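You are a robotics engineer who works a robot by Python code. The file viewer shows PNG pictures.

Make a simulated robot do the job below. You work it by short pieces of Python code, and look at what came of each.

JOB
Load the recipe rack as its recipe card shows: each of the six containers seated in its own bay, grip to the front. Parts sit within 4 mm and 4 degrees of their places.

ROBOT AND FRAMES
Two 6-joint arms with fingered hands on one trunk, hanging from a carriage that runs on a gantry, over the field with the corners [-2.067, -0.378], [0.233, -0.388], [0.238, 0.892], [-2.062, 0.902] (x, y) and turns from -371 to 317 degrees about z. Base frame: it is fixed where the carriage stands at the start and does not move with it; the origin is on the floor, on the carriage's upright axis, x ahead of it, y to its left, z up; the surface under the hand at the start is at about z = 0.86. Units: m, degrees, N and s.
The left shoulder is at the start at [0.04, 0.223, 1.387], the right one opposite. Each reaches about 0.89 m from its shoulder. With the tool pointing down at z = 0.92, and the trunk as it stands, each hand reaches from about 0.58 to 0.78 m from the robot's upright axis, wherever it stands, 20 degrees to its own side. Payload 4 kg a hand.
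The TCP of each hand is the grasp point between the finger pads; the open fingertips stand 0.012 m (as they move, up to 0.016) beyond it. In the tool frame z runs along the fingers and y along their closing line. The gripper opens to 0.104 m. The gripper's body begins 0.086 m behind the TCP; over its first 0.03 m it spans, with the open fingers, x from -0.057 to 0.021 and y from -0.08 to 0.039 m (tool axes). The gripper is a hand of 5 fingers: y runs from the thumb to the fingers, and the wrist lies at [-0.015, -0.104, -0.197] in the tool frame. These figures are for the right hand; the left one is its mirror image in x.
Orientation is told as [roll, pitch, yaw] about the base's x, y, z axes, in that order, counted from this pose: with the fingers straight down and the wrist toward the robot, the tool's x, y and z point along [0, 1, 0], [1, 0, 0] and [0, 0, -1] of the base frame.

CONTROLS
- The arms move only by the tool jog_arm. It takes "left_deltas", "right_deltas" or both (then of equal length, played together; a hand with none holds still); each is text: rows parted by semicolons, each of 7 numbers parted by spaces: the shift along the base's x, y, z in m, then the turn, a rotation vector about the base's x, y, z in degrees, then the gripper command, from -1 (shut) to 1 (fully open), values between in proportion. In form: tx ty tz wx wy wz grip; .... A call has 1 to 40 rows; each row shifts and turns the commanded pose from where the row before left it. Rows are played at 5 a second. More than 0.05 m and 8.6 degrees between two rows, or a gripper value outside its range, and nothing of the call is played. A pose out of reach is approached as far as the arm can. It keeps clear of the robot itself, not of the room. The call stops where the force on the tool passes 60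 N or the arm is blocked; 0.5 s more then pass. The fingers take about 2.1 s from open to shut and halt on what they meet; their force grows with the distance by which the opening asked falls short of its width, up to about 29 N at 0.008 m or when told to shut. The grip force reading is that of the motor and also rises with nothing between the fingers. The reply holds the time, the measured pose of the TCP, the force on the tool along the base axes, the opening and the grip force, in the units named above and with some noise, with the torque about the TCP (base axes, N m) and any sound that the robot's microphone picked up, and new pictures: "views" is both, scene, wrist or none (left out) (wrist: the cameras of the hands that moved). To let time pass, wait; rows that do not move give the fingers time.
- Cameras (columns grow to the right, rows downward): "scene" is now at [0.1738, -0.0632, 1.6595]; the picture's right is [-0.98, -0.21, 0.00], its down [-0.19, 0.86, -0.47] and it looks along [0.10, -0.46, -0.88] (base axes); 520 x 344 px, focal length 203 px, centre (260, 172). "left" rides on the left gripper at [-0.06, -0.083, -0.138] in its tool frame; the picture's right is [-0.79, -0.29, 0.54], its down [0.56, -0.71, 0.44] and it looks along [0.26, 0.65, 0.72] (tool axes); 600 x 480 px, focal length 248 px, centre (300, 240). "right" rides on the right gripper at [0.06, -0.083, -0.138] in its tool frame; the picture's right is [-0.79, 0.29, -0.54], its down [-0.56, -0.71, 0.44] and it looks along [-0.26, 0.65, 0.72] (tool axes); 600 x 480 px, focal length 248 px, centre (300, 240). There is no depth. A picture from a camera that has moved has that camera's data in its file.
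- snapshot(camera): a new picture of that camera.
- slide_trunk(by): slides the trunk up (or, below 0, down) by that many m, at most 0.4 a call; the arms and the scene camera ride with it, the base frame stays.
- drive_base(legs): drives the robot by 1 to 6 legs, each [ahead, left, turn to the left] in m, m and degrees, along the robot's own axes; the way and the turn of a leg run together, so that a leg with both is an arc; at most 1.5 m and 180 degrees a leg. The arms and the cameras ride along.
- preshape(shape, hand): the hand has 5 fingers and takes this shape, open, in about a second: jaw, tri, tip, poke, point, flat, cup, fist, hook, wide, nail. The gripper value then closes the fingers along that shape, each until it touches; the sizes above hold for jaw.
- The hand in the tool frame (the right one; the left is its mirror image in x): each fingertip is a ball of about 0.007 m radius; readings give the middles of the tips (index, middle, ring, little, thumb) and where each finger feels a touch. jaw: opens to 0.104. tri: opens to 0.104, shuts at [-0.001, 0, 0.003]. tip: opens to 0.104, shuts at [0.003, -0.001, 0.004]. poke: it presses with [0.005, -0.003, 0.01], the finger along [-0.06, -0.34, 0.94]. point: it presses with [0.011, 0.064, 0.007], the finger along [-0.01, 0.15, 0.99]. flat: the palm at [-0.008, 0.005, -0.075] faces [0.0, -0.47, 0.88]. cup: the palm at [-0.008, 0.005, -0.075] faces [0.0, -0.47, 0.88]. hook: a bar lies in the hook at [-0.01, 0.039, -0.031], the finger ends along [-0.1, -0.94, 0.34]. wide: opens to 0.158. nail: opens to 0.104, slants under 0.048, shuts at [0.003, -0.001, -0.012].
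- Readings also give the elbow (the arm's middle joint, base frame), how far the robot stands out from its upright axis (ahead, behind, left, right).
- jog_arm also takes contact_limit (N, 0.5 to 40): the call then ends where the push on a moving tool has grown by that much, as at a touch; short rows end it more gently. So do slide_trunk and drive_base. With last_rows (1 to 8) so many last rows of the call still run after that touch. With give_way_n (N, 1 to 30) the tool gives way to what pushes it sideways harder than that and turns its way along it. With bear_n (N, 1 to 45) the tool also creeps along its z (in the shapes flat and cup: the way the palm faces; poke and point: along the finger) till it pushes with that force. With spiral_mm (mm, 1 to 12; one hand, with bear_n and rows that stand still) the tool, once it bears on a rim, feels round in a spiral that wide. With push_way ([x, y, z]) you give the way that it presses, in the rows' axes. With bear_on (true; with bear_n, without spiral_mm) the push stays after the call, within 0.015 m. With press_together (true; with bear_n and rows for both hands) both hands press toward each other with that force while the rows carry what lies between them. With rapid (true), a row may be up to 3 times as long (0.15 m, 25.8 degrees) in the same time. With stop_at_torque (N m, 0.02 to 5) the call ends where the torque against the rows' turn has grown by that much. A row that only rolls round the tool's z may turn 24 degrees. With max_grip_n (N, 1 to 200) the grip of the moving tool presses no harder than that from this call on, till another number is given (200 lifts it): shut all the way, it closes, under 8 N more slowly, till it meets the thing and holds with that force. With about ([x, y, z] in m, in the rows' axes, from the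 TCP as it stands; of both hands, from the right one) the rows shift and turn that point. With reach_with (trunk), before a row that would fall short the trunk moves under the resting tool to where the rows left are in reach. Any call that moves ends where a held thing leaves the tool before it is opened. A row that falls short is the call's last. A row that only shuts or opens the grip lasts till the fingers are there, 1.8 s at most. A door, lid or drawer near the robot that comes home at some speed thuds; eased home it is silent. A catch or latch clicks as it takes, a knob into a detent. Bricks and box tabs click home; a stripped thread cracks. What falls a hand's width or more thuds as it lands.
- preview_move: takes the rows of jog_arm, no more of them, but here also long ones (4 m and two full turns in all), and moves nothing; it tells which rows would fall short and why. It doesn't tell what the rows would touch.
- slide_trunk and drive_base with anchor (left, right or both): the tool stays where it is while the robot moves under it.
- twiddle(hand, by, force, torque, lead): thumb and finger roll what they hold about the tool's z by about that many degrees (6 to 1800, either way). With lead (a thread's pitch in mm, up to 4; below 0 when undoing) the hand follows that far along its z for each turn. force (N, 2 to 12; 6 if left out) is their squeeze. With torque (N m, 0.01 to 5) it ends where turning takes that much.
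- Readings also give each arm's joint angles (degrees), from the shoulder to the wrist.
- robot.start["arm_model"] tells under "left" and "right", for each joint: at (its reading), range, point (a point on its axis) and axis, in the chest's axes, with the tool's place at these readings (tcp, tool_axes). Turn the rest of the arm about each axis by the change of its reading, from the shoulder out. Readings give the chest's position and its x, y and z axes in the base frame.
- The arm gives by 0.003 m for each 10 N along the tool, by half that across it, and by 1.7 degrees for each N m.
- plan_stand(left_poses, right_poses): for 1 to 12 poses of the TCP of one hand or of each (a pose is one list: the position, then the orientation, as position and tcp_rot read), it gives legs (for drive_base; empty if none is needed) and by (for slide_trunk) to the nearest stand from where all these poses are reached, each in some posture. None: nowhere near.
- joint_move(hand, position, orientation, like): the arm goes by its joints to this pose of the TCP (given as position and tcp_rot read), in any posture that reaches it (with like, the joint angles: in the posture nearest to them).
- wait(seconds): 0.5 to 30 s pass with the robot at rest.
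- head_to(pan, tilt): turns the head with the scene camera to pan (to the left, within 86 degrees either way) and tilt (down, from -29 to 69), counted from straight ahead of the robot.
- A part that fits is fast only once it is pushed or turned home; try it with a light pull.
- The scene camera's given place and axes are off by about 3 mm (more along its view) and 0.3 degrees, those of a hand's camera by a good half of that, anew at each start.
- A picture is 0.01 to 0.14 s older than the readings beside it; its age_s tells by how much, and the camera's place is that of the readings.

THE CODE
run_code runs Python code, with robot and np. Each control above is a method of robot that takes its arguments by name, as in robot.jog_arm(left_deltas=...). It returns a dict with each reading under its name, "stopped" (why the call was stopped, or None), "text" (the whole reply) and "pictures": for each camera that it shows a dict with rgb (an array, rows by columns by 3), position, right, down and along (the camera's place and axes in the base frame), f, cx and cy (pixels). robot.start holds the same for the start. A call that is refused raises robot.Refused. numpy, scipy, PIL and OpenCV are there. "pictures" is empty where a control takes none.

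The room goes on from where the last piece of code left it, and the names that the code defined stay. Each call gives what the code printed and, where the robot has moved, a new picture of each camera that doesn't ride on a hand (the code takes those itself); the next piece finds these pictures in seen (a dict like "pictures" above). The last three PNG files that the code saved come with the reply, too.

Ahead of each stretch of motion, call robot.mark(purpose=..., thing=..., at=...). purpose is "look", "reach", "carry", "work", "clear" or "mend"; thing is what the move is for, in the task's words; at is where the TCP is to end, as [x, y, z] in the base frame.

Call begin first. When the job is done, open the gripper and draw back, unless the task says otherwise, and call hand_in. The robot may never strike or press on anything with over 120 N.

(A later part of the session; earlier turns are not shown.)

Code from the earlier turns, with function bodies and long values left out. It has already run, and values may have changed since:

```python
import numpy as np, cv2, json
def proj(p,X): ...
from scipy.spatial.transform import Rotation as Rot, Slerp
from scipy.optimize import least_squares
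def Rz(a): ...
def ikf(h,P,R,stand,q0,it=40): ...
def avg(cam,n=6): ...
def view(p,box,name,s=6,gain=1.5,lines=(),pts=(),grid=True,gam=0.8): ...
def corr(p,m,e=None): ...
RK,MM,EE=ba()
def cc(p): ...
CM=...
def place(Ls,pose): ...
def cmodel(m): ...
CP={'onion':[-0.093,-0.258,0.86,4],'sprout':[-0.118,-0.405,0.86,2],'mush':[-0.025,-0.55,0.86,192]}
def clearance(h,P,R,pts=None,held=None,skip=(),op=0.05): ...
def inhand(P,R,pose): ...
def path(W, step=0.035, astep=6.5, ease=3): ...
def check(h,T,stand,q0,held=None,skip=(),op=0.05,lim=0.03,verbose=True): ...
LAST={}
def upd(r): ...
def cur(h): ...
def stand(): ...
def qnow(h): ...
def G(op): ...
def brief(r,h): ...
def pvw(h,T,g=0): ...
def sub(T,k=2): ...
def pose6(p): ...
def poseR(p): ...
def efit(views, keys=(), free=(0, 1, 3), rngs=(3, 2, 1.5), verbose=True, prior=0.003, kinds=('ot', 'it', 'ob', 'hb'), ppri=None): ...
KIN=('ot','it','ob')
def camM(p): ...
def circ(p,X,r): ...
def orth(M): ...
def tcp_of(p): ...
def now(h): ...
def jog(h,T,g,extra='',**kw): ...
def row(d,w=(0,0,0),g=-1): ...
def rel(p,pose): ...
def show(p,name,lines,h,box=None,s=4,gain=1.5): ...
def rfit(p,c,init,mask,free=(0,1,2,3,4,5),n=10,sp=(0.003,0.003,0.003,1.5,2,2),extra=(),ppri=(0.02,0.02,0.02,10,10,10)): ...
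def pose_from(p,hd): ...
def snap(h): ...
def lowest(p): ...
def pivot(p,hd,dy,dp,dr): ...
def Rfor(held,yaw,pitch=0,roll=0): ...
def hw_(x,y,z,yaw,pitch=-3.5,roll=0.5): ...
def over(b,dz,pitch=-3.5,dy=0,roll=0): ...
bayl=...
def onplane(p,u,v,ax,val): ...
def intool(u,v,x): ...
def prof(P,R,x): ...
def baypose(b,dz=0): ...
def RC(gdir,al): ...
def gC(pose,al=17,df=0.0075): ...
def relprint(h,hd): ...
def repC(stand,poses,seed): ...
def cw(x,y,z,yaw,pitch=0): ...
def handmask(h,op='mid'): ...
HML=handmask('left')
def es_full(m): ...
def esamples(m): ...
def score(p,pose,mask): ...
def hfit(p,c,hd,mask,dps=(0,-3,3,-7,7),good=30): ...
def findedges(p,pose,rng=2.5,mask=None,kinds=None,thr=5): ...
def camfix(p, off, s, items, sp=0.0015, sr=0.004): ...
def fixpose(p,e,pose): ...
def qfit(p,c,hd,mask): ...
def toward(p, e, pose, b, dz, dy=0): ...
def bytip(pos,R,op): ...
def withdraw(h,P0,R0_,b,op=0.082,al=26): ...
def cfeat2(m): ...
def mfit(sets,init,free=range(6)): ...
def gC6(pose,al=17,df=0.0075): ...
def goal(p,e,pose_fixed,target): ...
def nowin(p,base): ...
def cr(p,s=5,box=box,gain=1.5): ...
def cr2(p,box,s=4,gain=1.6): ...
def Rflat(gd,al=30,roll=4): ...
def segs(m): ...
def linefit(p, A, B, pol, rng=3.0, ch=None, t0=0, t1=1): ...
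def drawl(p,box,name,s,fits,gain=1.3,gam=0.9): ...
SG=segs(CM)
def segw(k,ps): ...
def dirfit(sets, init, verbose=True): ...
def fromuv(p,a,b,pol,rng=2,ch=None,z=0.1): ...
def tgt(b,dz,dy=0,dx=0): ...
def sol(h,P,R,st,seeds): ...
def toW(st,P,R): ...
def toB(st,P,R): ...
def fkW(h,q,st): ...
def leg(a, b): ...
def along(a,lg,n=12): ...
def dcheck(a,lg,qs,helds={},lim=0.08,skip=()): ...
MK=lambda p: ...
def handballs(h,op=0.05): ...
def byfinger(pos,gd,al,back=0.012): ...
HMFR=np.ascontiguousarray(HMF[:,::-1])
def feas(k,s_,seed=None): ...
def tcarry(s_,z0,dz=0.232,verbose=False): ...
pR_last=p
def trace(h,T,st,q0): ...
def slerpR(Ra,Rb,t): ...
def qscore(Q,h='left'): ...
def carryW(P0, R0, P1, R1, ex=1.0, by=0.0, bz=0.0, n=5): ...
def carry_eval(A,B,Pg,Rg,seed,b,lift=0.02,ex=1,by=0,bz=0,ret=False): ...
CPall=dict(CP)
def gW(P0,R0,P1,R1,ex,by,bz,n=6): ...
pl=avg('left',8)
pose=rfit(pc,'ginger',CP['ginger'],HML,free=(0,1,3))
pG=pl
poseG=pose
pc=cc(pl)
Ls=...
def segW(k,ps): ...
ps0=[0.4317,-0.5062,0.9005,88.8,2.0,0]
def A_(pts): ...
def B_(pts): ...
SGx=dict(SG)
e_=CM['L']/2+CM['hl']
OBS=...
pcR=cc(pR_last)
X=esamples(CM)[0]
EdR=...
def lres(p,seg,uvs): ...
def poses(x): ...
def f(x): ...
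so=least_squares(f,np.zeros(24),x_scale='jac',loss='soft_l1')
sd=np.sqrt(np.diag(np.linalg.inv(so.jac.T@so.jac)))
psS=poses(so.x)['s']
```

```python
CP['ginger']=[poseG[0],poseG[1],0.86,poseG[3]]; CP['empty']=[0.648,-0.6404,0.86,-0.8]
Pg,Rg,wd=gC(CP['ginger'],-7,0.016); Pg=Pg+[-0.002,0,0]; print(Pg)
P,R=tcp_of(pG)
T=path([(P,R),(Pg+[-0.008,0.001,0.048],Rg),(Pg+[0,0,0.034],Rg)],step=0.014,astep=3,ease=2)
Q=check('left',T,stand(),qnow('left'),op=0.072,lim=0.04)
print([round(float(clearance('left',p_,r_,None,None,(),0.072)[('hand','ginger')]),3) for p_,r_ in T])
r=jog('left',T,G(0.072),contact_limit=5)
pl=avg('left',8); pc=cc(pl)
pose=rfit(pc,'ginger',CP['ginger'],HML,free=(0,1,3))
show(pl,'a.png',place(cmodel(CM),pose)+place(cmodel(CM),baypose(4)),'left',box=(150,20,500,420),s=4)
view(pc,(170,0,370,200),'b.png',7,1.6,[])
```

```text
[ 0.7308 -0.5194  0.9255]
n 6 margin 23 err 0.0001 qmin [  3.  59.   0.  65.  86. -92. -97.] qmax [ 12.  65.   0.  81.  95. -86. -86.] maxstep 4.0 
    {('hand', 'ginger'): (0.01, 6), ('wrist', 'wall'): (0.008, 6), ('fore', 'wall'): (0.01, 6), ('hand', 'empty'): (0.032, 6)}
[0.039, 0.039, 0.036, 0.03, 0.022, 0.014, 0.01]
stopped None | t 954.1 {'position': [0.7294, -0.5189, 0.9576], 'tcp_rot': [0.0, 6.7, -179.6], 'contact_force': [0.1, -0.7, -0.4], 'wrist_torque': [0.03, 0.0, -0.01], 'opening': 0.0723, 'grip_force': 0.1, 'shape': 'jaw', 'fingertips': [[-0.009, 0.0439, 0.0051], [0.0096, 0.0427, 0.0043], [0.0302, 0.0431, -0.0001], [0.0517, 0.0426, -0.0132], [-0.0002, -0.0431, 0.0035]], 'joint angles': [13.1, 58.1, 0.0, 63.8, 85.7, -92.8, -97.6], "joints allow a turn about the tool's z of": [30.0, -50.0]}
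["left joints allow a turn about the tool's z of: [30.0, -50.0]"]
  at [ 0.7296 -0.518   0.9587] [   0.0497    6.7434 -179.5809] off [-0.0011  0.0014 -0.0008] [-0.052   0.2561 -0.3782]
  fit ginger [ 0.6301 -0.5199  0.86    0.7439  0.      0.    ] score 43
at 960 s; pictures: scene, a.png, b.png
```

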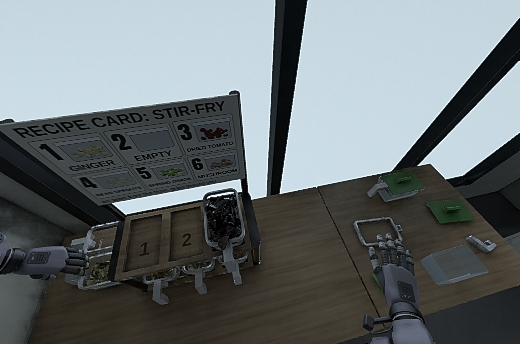

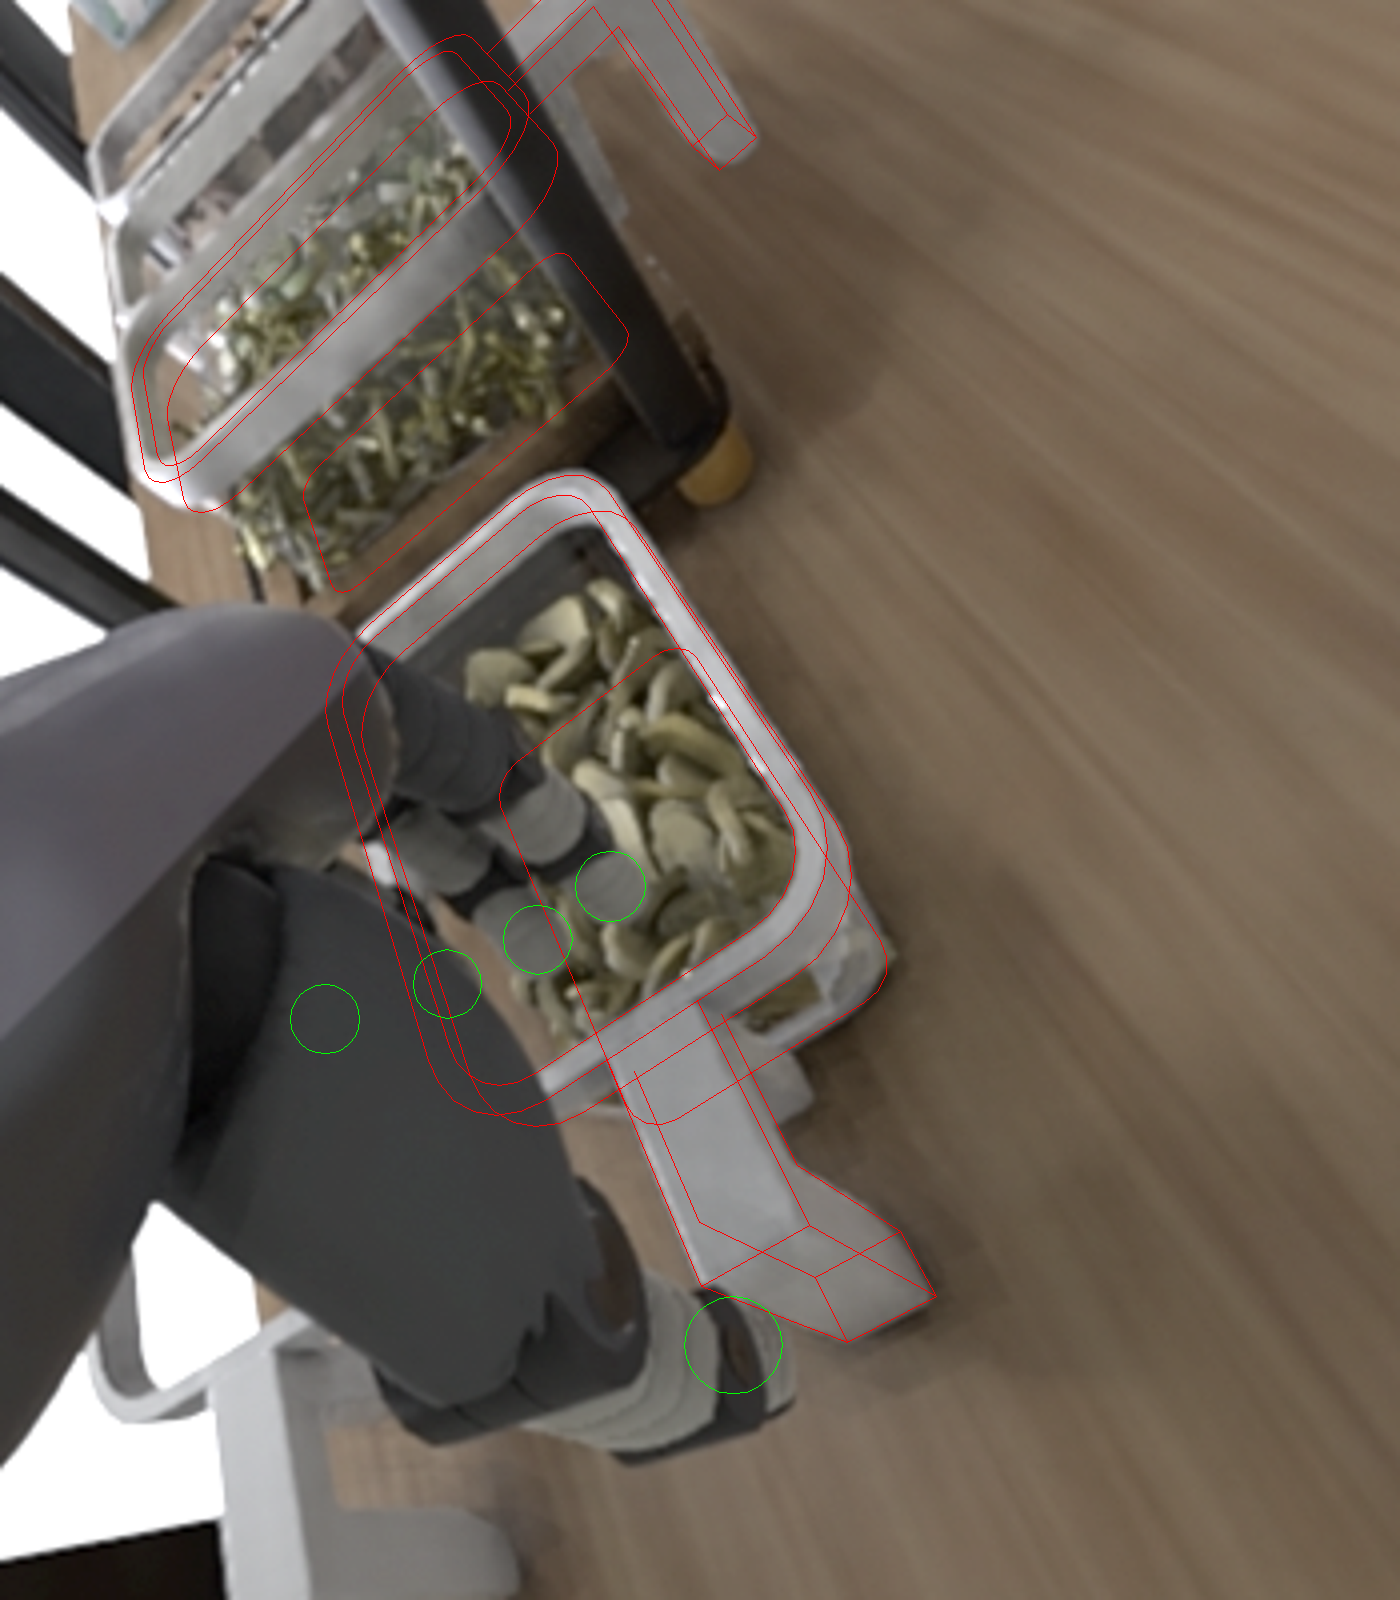

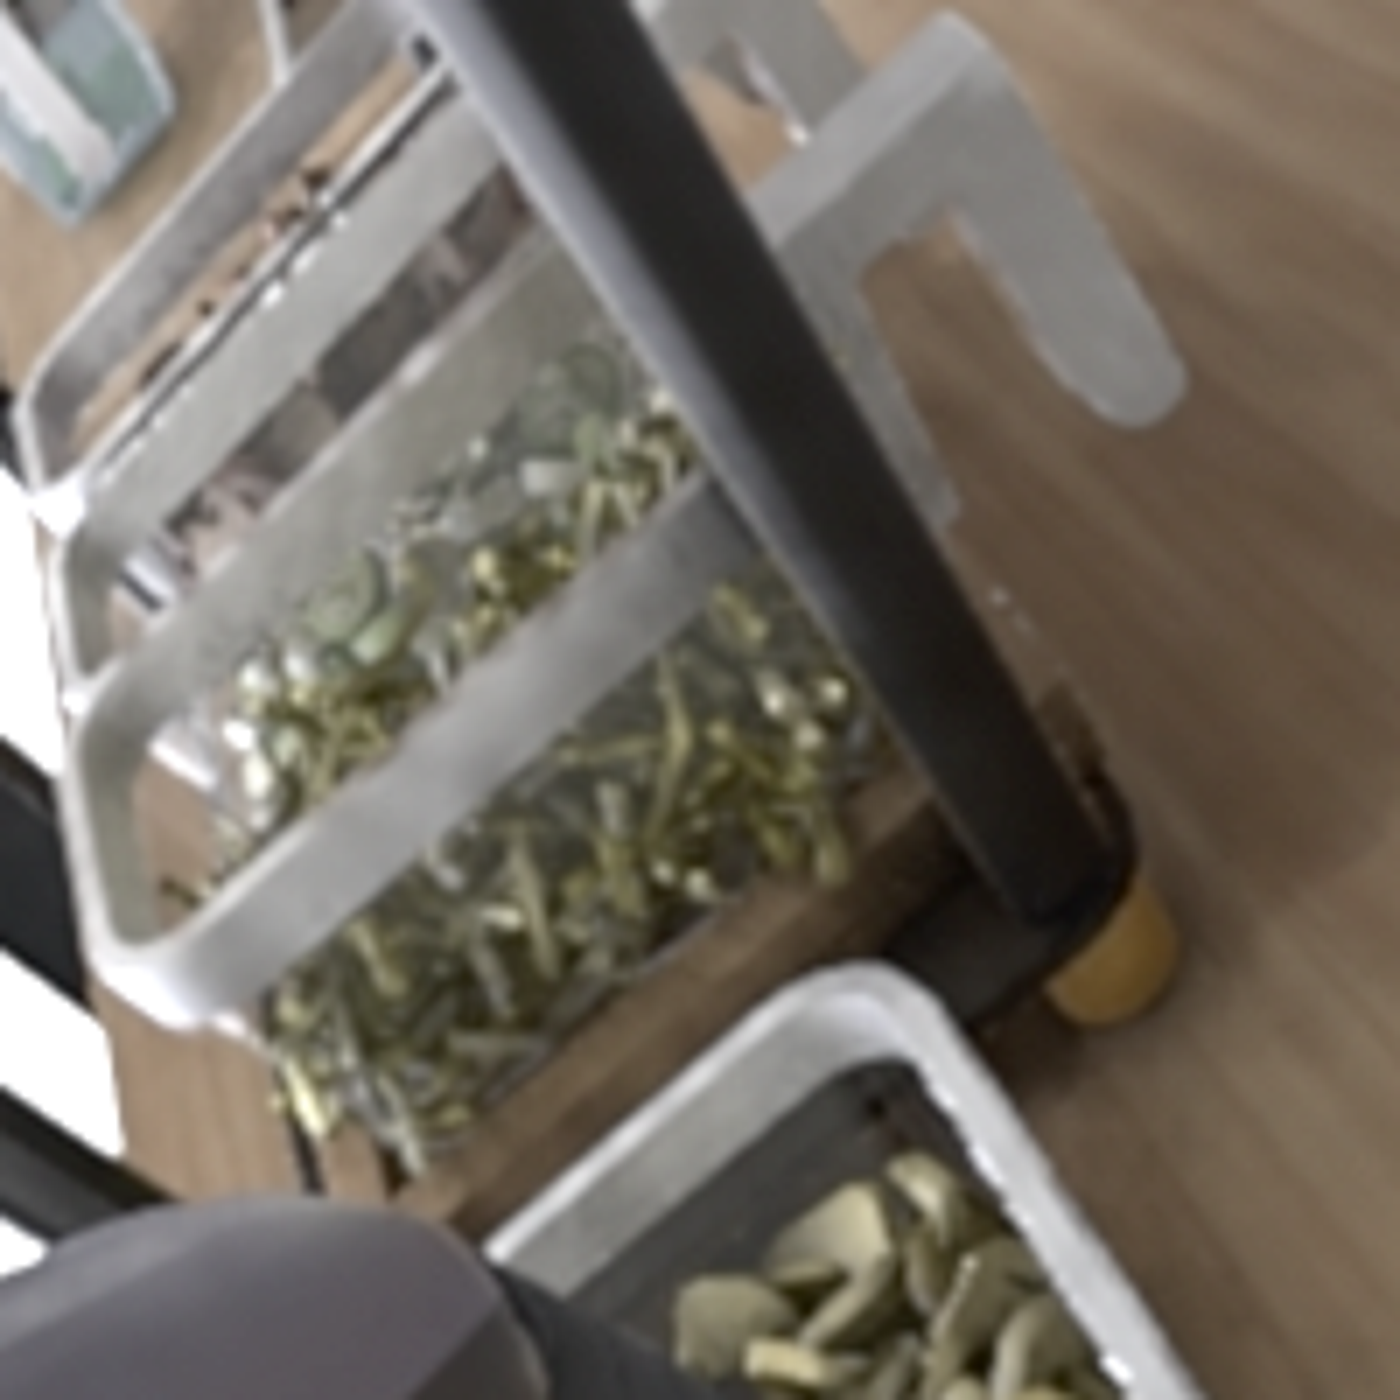

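```python
pG2=pl
CP['ginger']=[pose[0],pose[1],0.86,pose[3]]
Pg,Rg,wd=gC(CP['ginger'],-7,0.016); Pg=Pg+[-0.002,0,0]
P,R=tcp_of(pl); print(Pg-P)
T=path([(P,R),((P+Pg)/2,Rg),(Pg,Rg)],step=0.007,astep=3,ease=1)
r=jog('left',T,G(0.072),contact_limit=4)
pl=avg('left',6); pc=cc(pl); pG3=pl
pose=rfit(pc,'ginger',CP['ginger'],HML,free=(0,1,3),n=5); relprint('left',rel(pl,pose))
show(pl,'a.png',place(cmodel(CM),pose),'left',box=(200,100,480,400),s=4)
view(pc,(170,0,370,200),'b.png',7,1.6,[])
```

```text
[-0.0002 -0.0006 -0.0333]
stopped stopped in row 6 (left hand): the force on the tool changed by as much as was asked; the commanded pose now lies on the row's line, as far along as the tool got | t 965.9 {'position': [0.7293, -0.5194, 0.9304], 'tcp_rot': [0.2, 7.1, -178.9], 'contact_force': [-0.2, -0.5, 1.5], 'wrist_torque': [-0.08, 0.07, 0.04], 'opening': 0.0727, 'grip_force': 0.0, 'shape': 'jaw', 'fingertips': [[-0.009, 0.0439, 0.0051], [0.0096, 0.0427, 0.0043], [0.0302, 0.0431, -0.0001], [0.0525, 0.0416, -0.0138], [-0.0002, -0.0431, 0.0035]], 'touch': [None, None, None, [0.0498, 0.0451, -0.0088], None], 'joint angles': [15.3, 54.5, 0.0, 59.0, 81.3, -91.9, -100.8], "joints allow a turn about the tool's z of": [40.0, -50.0]}
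["left joints allow a turn about the tool's z of: [40.0, -50.0]", "stopped in row 6 (left hand): the force on the tool changed by as much as was asked; the commanded pose now lies on the row's line, as far along as the tool got"]
  at [ 0.7286 -0.5196  0.9313] [   0.1535    7.0622 -178.9846] off [-0.001  -0.0011  0.0059] [-0.1514 -0.0646  0.2527]
  fit ginger [ 0.6297 -0.5196  0.86    0.8863  0.      0.    ] score 30
  in hand: s -0.0284 side -0.0010 d 0.0030 | yaw -0.2 pitch 24.1 roll 0.2
at 970 s; pictures: scene, a.png, b.png
```

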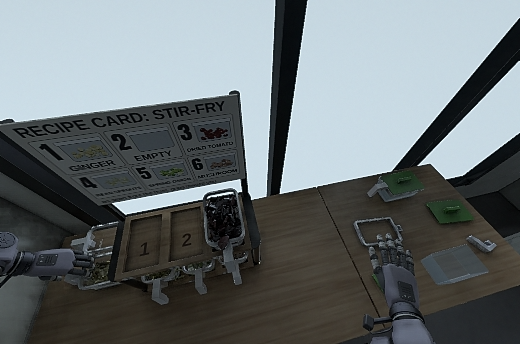

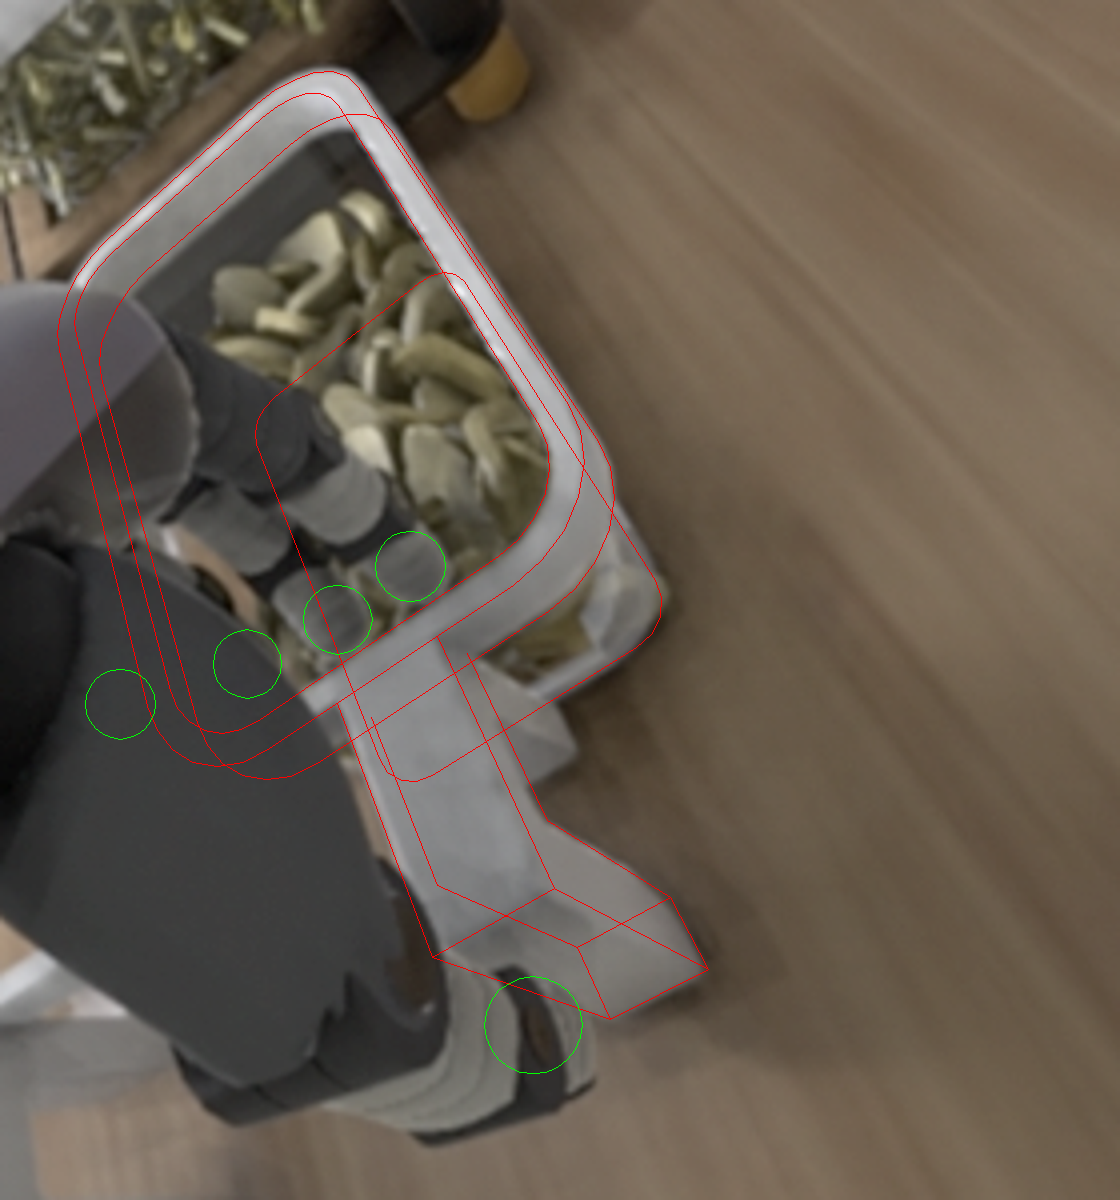

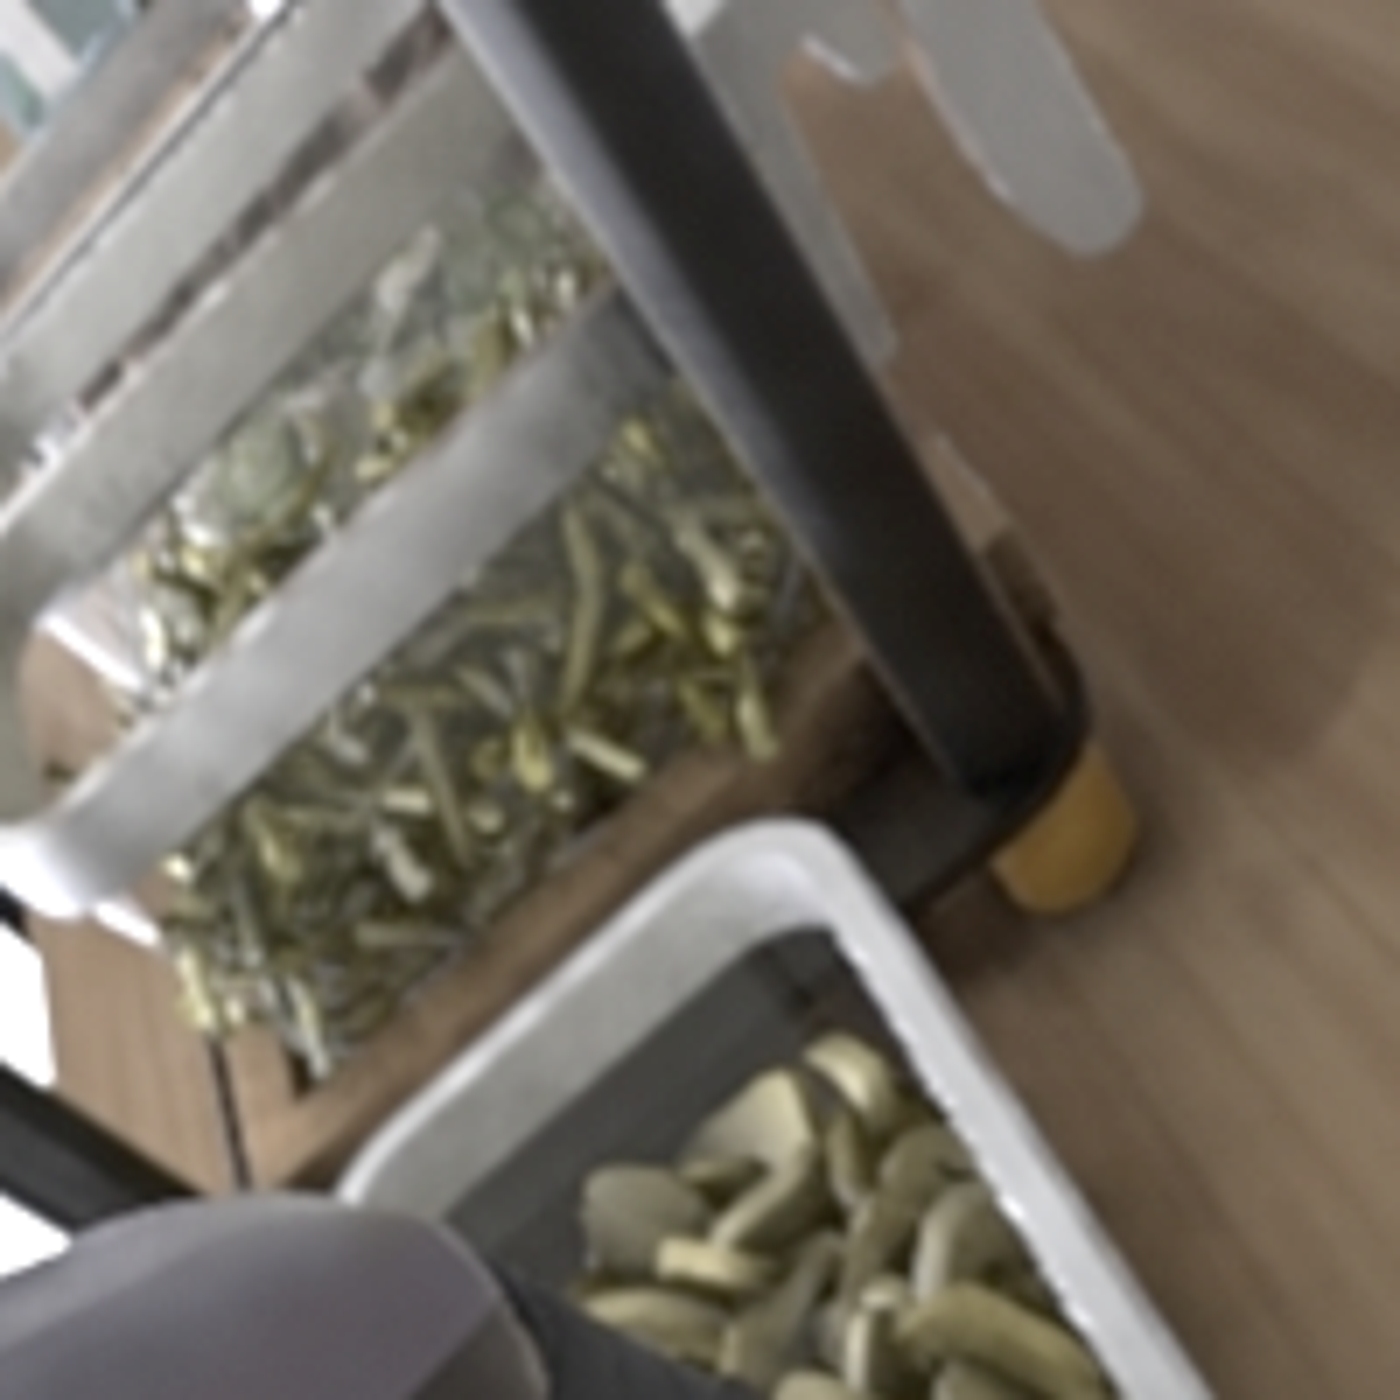

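```python
CP['ginger']=[pose[0],pose[1],0.86,pose[3]]
Pg,Rg0,wd=gC(CP['ginger'],-7,0.016); Pg=Pg+[-0.002,0,0]
ax=Rz(CP['ginger'][3])[:,0]; Rr=Rot.from_rotvec(ax*np.radians(-9)).as_matrix(); Rg=Rr@Rg0
piv=Pg+0.003*Rg0[:,2]; Pg=piv+Rr@(Pg-piv)
tips=np.array(LAST['left_fingertips']); cl=np.array([[-0.0079,0.0298,0.004],[0.0103,0.0309,0.0048],[0.0288,0.0321,0.0003],[0.0477,0.0224,-0.0121],[0.0008,-0.0343,0.0034]])
for t_ in (tips,cl): print(((t_@Rg.T+Pg-np.array(CP['ginger'][:3]))@Rz(CP['ginger'][3])-[0,0,CM['H']]).round(4))
P,R=tcp_of(pl); print(((tips@R.T+P-np.array(CP['ginger'][:3]))@Rz(CP['ginger'][3])-[0,0,CM['H']]).round(4))
T=path([(P,R),(P+(Pg-P)*0.35,slerpR(R,Rg,0.6)),(Pg,Rg)],step=0.003,astep=2,ease=1)
Q=check('left',T,stand(),qnow('left'),op=0.072,lim=0.04,skip=('ginger',))
held=inhand(Pg,Rg,CP['ginger']); A=stand(); qa,e_,pts,m=ikf('left',Pg+[0,0,0.02],Rg,A,Q[-1])
for B in ([0.20,0.16,-103.5,1.62],[0.17,0.16,-103.5,1.62],[0.15,0.16,-103.5,1.62],[0.16,0.19,-103.5,1.62]):
    P0,R0=fkW('left',qa,B); P1,R1=over(1,0.034,0,0.07)
    for ex in (1,1.5,2):
        T_=path(gW(P0,R0,P1,R1,ex,0,0.01),step=0.03,astep=5.5,ease=2)+[over(1,0.018,0,0),over(1,0,0,0)]
        Q_,mg,er,xm=trace('left',T_,B,qa); print(B,ex,round(qscore(Q_)),'%.4f'%er,Q_.min(0).round(),Q_.max(0).round(),round(xm,3),np.abs(np.diff(Q_[:-2],axis=0)).max().round())
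```

```text
[[ 0.0566  0.0078 -0.0205]
 [ 0.0576 -0.0105 -0.0167]
 [ 0.0567 -0.0301 -0.0092]
 [ 0.0565 -0.05    0.0079]
 [ 0.1427  0.001  -0.0071]]
[[ 0.0704  0.0071 -0.0176]
 [ 0.0694 -0.011  -0.0156]
 [ 0.0677 -0.0286 -0.0085]
 [ 0.0758 -0.0452  0.0078]
 [ 0.134  -0.0002 -0.0079]]
[[ 0.0567  0.0079 -0.0134]
 [ 0.0578 -0.0107 -0.0124]
 [ 0.0569 -0.0313 -0.008 ]
 [ 0.0568 -0.0536  0.0058]
 [ 0.1429 -0.0007 -0.0011]]
n 6 margin 24 err 0.0000 qmin [   1.   55.    0.   61.   82.  -91. -102.] qmax [  14.   61.    0.   70.   94.  -76. -100.] maxstep 3.0 
    {('wrist', 'wall'): (0.009, 0), ('fore', 'wall'): (0.012, 0), ('hand', 'empty'): (0.013, 0)}
[0.2, 0.16, -103.5, 1.62] 1 8 0.0001 [ -27.    5.    0.   73.  -10.  -88. -100.] [ 10.  77.   0. 119. 101. -37.  11.] 0.736 14.0
[0.2, 0.16, -103.5, 1.62] 1.5 12 0.0001 [ -22.    5.    0.   73.  -10.  -88. -100.] [ 10.  73.   0. 120.  99. -46.  11.] 0.735 12.0
[0.2, 0.16, -103.5, 1.62] 2 15 0.0001 [ -18.    5.    0.   73.  -10.  -88. -100.] [ 10.  70.   0. 120.  99. -51.  11.] 0.735 12.0
[0.17, 0.16, -103.5, 1.62] 1 6 0.0001 [ -30.   12.    0.   73.   -3.  -87. -100.] [  8.  79.   0. 119. 101. -34.  14.] 0.707 14.0
[0.17, 0.16, -103.5, 1.62] 1.5 10 0.0001 [ -24.   12.    0.   73.   -3.  -87. -100.] [  8.  75.   0. 119. 100. -43.  14.] 0.705 12.0
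[0.17, 0.16, -103.5, 1.62] 2 13 0.0001 [ -21.   12.    0.   73.   -3.  -87. -100.] [  8.  72.   0. 119.  99. -48.  14.] 0.705 11.0
[0.15, 0.16, -103.5, 1.62] 1 4 0.0001 [ -32.   15.    0.   73.    0.  -86. -100.] [  7.  81.   0. 119. 101. -31.  17.] 0.688 15.0
[0.15, 0.16, -103.5, 1.62] 1.5 9 0.0001 [ -26.   15.    0.   73.    0.  -86. -100.] [  7.  76.   0. 119. 100. -40.  17.] 0.685 12.0
[0.15, 0.16, -103.5, 1.62] 2 12 0.0001 [ -22.   15.    0.   73.    0.  -86. -100.] [  7.  73.   0. 119.  99. -45.  17.] 0.685 11.0
[0.16, 0.19, -103.5, 1.62] 1 11 0.0001 [ -22.   13.    0.   73.   -1.  -86. -100.] [ 13.  74.   0. 114. 100. -42.  14.] 0.696 12.0
[0.16, 0.19, -103.5, 1.62] 1.5 15 0.0001 [ -17.   13.    0.   73.   -1.  -86. -100.] [ 13.  70.   0. 114.  99. -50.  14.] 0.695 11.0
[0.16, 0.19, -103.5, 1.62] 2 17 0.0001 [ -14.   13.    0.   73.   -1.  -86. -100.] [ 13.  68.   0. 115.  98. -54.  14.] 0.695 11.0
at 970 s; pictures: none, as the robot has not moved
```

```python
Pg=Pg+[0,0,0.0005]
T=path([(P,R),(P+(Pg-P)*0.3,slerpR(R,Rg,0.6)),(Pg,Rg)],step=0.003,astep=2,ease=1)
r=jog('left',T,G(0.067),contact_limit=5)
pl=avg('left',6); pc=cc(pl)
pose=rfit(pc,'ginger',CP['ginger'],HML,free=(0,1,3),n=5); relprint('left',rel(pl,pose))
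P,R=tcp_of(pl); tips=np.array(LAST['left_fingertips']); print(((tips@R.T+P-np.array(pose[:3]))@Rz(pose[3])-[0,0,CM['H']]).round(4))
show(pl,'a.png',place(cmodel(CM),pose),'left',box=(200,100,480,400),s=4)
```

```text
stopped None | t 976.1 {'position': [0.7289, -0.5173, 0.9253], 'tcp_rot': [8.7, 6.9, -178.2], 'contact_force': [0.3, 0.8, 0.5], 'wrist_torque': [0.02, 0.0, -0.01], 'opening': 0.0673, 'grip_force': 0.0, 'shape': 'jaw', 'fingertips': [[-0.009, 0.0406, 0.0039], [0.0102, 0.0398, 0.0043], [0.0297, 0.0415, 0.0002], [0.052, 0.0411, -0.0122], [-0.0002, -0.0423, 0.003]], 'joint angles': [2.7, 60.3, 0.0, 68.2, 92.6, -78.1, -102.7], "joints allow a turn about the tool's z of": [70.0, -50.0]}
["left joints allow a turn about the tool's z of: [70.0, -50.0]"]
  at [ 0.7293 -0.5187  0.926 ] [   8.658     6.8882 -178.1849] off [ 0.0001 -0.0012  0.    ] [ 0.4045  0.0387 -0.1225]
  fit ginger [ 0.6257 -0.5204  0.86    1.266   0.      0.    ] score 38
  in hand: s -0.0247 side -0.0006 d 0.0083 | yaw 0.5 pitch 23.9 roll 8.8
[[ 0.0636  0.0073 -0.0184]
 [ 0.0643 -0.0118 -0.0158]
 [ 0.0619 -0.0304 -0.0091]
 [ 0.0607 -0.0506  0.0065]
 [ 0.1457 -0.0005 -0.0062]]
at 980 s; pictures: scene, a.png
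```

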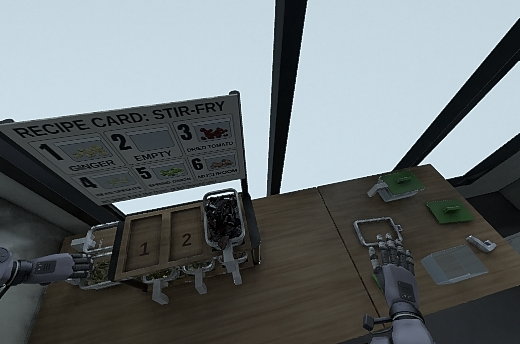

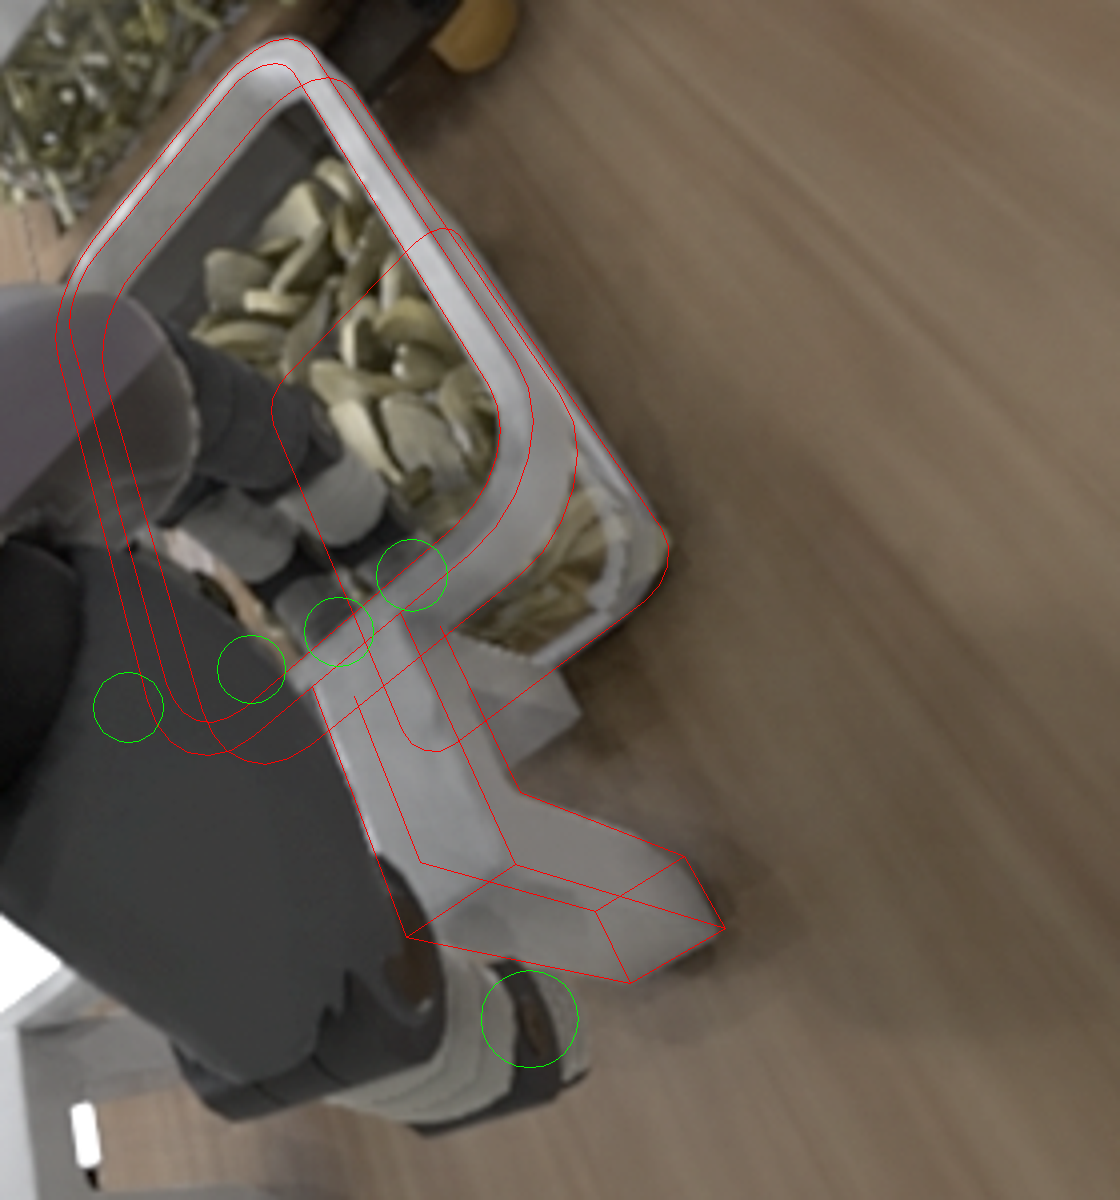

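```python
r=upd(robot.jog_arm(left_deltas=row([0,0,0],(0,0,0),-1)+'; '+row([0,0,0],(0,0,0),-1)+'; '+row([0,0,0],(0,0,0),-1),max_grip_n=24)); brief(r,'left')
pl=avg('left',5); pc=cc(pl)
pose=rfit(pc,'ginger',list(pose[:4])+[0,0],HML,n=6); relprint('left',rel(pl,pose))
P,R=tcp_of(pl); tips=np.array(LAST['left_fingertips']); print(((tips@R.T+P-np.array(pose[:3]))@poseR(pose)-[0,0,CM['H']]).round(4))
show(pl,'a.png',place(cmodel(CM),pose),'left',box=(200,100,480,400),s=4)
```

```text
stopped None | t 986.5 {'position': [0.7292, -0.5171, 0.9256], 'tcp_rot': [8.5, 6.8, -178.2], 'contact_force': [1.5, 1.1, 0.0], 'mean force': [0.09, 0.16, 0.23], 'wrist_torque': [0.0, 0.06, -0.05], 'opening': 0.0476, 'grip_force': 24.2, 'shape': 'jaw', 'fingertips': [[-0.0088, 0.0347, 0.0041], [0.0099, 0.0349, 0.0031], [0.0294, 0.0334, -0.0004], [0.0509, 0.0386, -0.0117], [-0.0003, -0.0296, 0.0032]], 'touch': [[-0.0089, 0.0298, 0.0045], [0.0102, 0.0302, 0.0052], [0.0295, 0.0289, 0.001], None, [-0.0004, -0.0257, 0.0028]], 'joint angles': [2.9, 60.3, 0.0, 68.0, 92.7, -78.3, -102.8], "joints allow a turn about the tool's z of": [70.0, -50.0]}
["left joints allow a turn about the tool's z of: [70.0, -50.0]"]
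  fit ginger [ 0.629  -0.5178  0.8614  1.5463 -0.2315  0.2765] score 43
  in hand: s -0.0262 side -0.0011 d 0.0093 | yaw 1.0 pitch 23.5 roll 9.2
[[ 0.0679  0.0068 -0.0186]
 [ 0.0673 -0.0115 -0.0148]
 [ 0.0681 -0.0302 -0.0082]
 [ 0.0613 -0.0497  0.0056]
 [ 0.1315 -0.0013 -0.0091]]
at 990 s; pictures: scene, a.png
```

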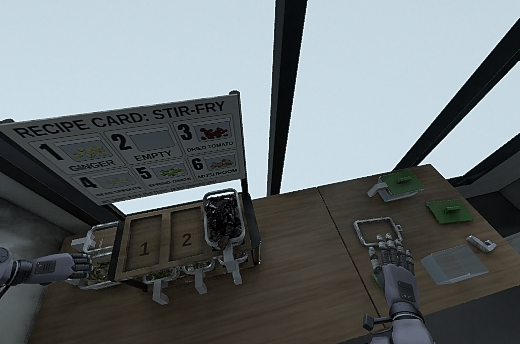

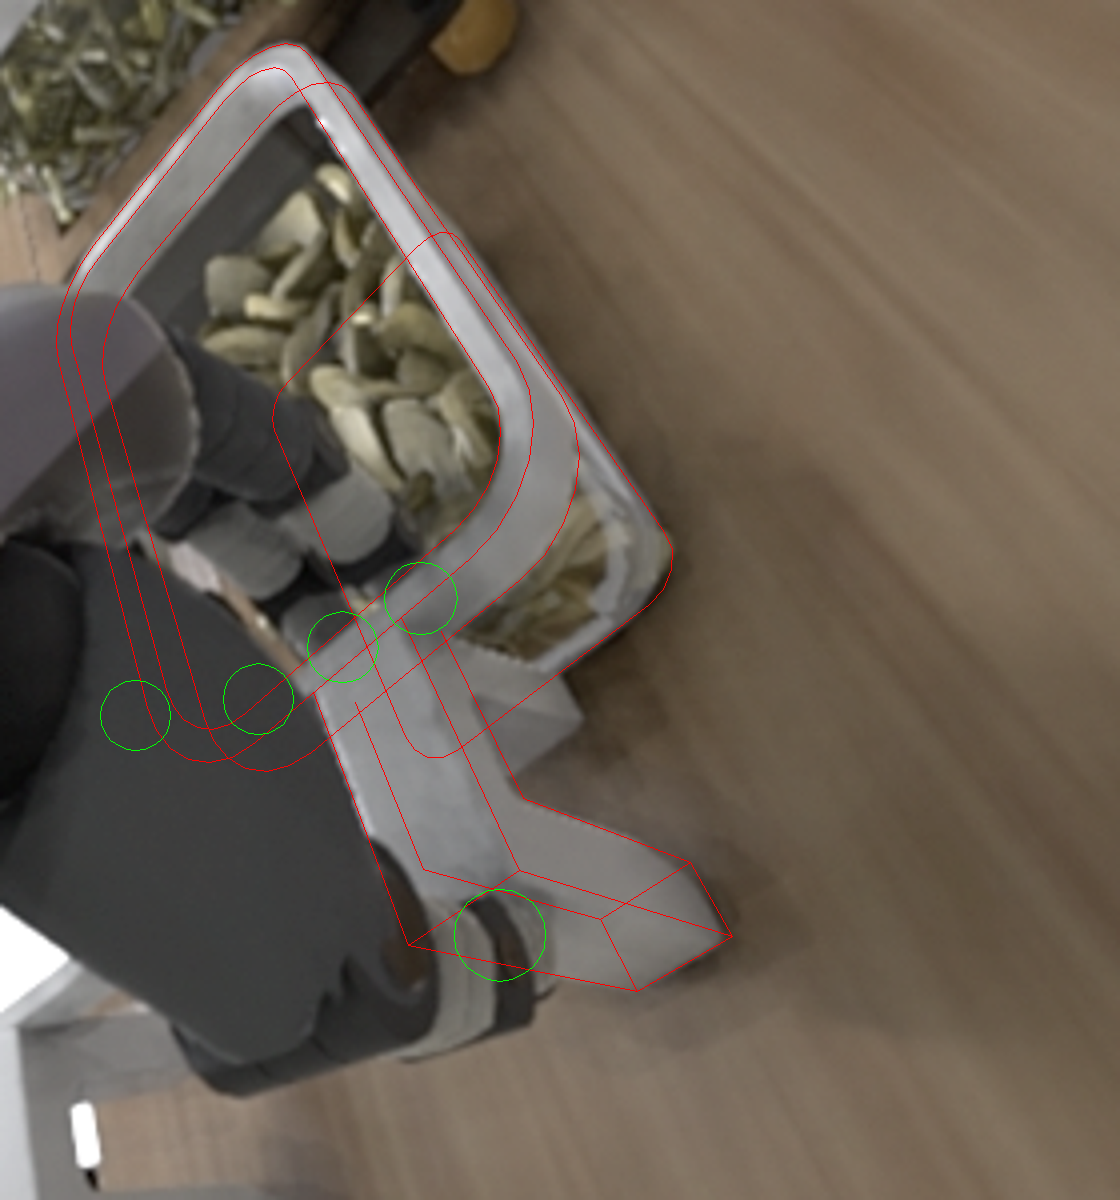

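```python
held=rel(pl,pose)
robot.mark(purpose='carry',thing='ginger container',at=[0.432,-0.406,1.155])
s='; '.join(row([0,y,z]) for y,z in ((0,0.002),(0.001,0.005),(0.003,0.007),(0.003,0.007),(0.002,0.004)))+'; '+row([0,0,0])+'; '+row([0,0,0])
r=upd(robot.jog_arm(left_deltas=s)); brief(r,'left')
pl=avg('left',4)
pose,sc=qfit(pl,'ginger',held,HML)
show(pl,'a.png',place(cmodel(CM),pose),'left',box=(150,20,500,420),s=3)
held=rel(pl,pose); CPall['ginger']=list(pose); CP.pop('ginger')
st=stand(); qL=np.array(qnow('left'))
for z in np.linspace(st[3],1.622,6):
    S=st[:3]+[z]; P_,R_=fkW('left',qL,S); _,_,pts,_=ikf('left',P_,R_,S,qL); cl=clearance('left',P_,R_,pts,held,(),0.05); print(round(z,3),P_.round(3),sorted([(round(float(v),3),k) for k,v in cl.items()])[:4])
```

```text
stopped None | t 991.7 {'position': [0.7296, -0.508, 0.9502], 'tcp_rot': [8.6, 7.4, -178.1], 'contact_force': [0.9, 1.8, -2.3], 'mean force': [-0.25, 0.34, -3.15], 'wrist_torque': [0.02, -0.31, -0.01], 'opening': 0.0472, 'grip_force': 24.3, 'shape': 'jaw', 'fingertips': [[-0.0088, 0.0347, 0.0041], [0.0099, 0.0349, 0.0031], [0.0294, 0.0334, -0.0004], [0.051, 0.0379, -0.0118], [-0.0003, -0.0296, 0.0032]], 'touch': [[-0.0092, 0.0303, 0.005], [0.01, 0.031, 0.0042], [0.0294, 0.0296, 0.0012], None, [0.0007, -0.0256, 0.0028]], 'joint angles': [-4.7, 67.1, 0.0, 75.0, 99.9, -73.6, -99.4], "joints allow a turn about the tool's z of": [50.0, -30.0]}
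["left joints allow a turn about the tool's z of: [50.0, -30.0]"]
  fit [ 0.6304 -0.5121  0.8808  1.8418 -2.6089 -1.2706] score 40
  in hand: s -0.0258 side -0.0010 d 0.0091 | yaw 0.9 pitch 21.7 roll 7.7
1.392 [ 0.731 -0.509  0.949] [(0.009, ('wrist', 'wall')), (0.012, ('fore', 'wall')), (0.015, ('cont', 'table')), (0.028, ('cont', 'empty'))]
1.438 [ 0.731 -0.509  0.995] [(0.009, ('wrist', 'wall')), (0.012, ('fore', 'wall')), (0.03, ('cont', 'empty')), (0.034, ('cont', 'lowboard'))]
1.484 [ 0.731 -0.509  1.041] [(0.009, ('wrist', 'wall')), (0.012, ('fore', 'wall')), (0.039, ('cont', 'postL')), (0.044, ('cont', 'upboard'))]
1.53 [ 0.731 -0.509  1.087] [(0.009, ('wrist', 'wall')), (0.012, ('fore', 'wall')), (0.02, ('cont', 'upboard')), (0.04, ('cont', 'postL'))]
1.576 [ 0.731 -0.509  1.133] [(0.009, ('wrist', 'wall')), (0.012, ('fore', 'wall')), (0.036, ('cont', 'upboard')), (0.046, ('cont', 'postLb'))]
1.622 [ 0.731 -0.509  1.179] [(0.009, ('wrist', 'wall')), (0.012, ('fore', 'wall')), (0.033, ('cont', 'upboard')), (0.046, ('cont', 'postLb'))]
at 994 s; pictures: scene, a.png
```

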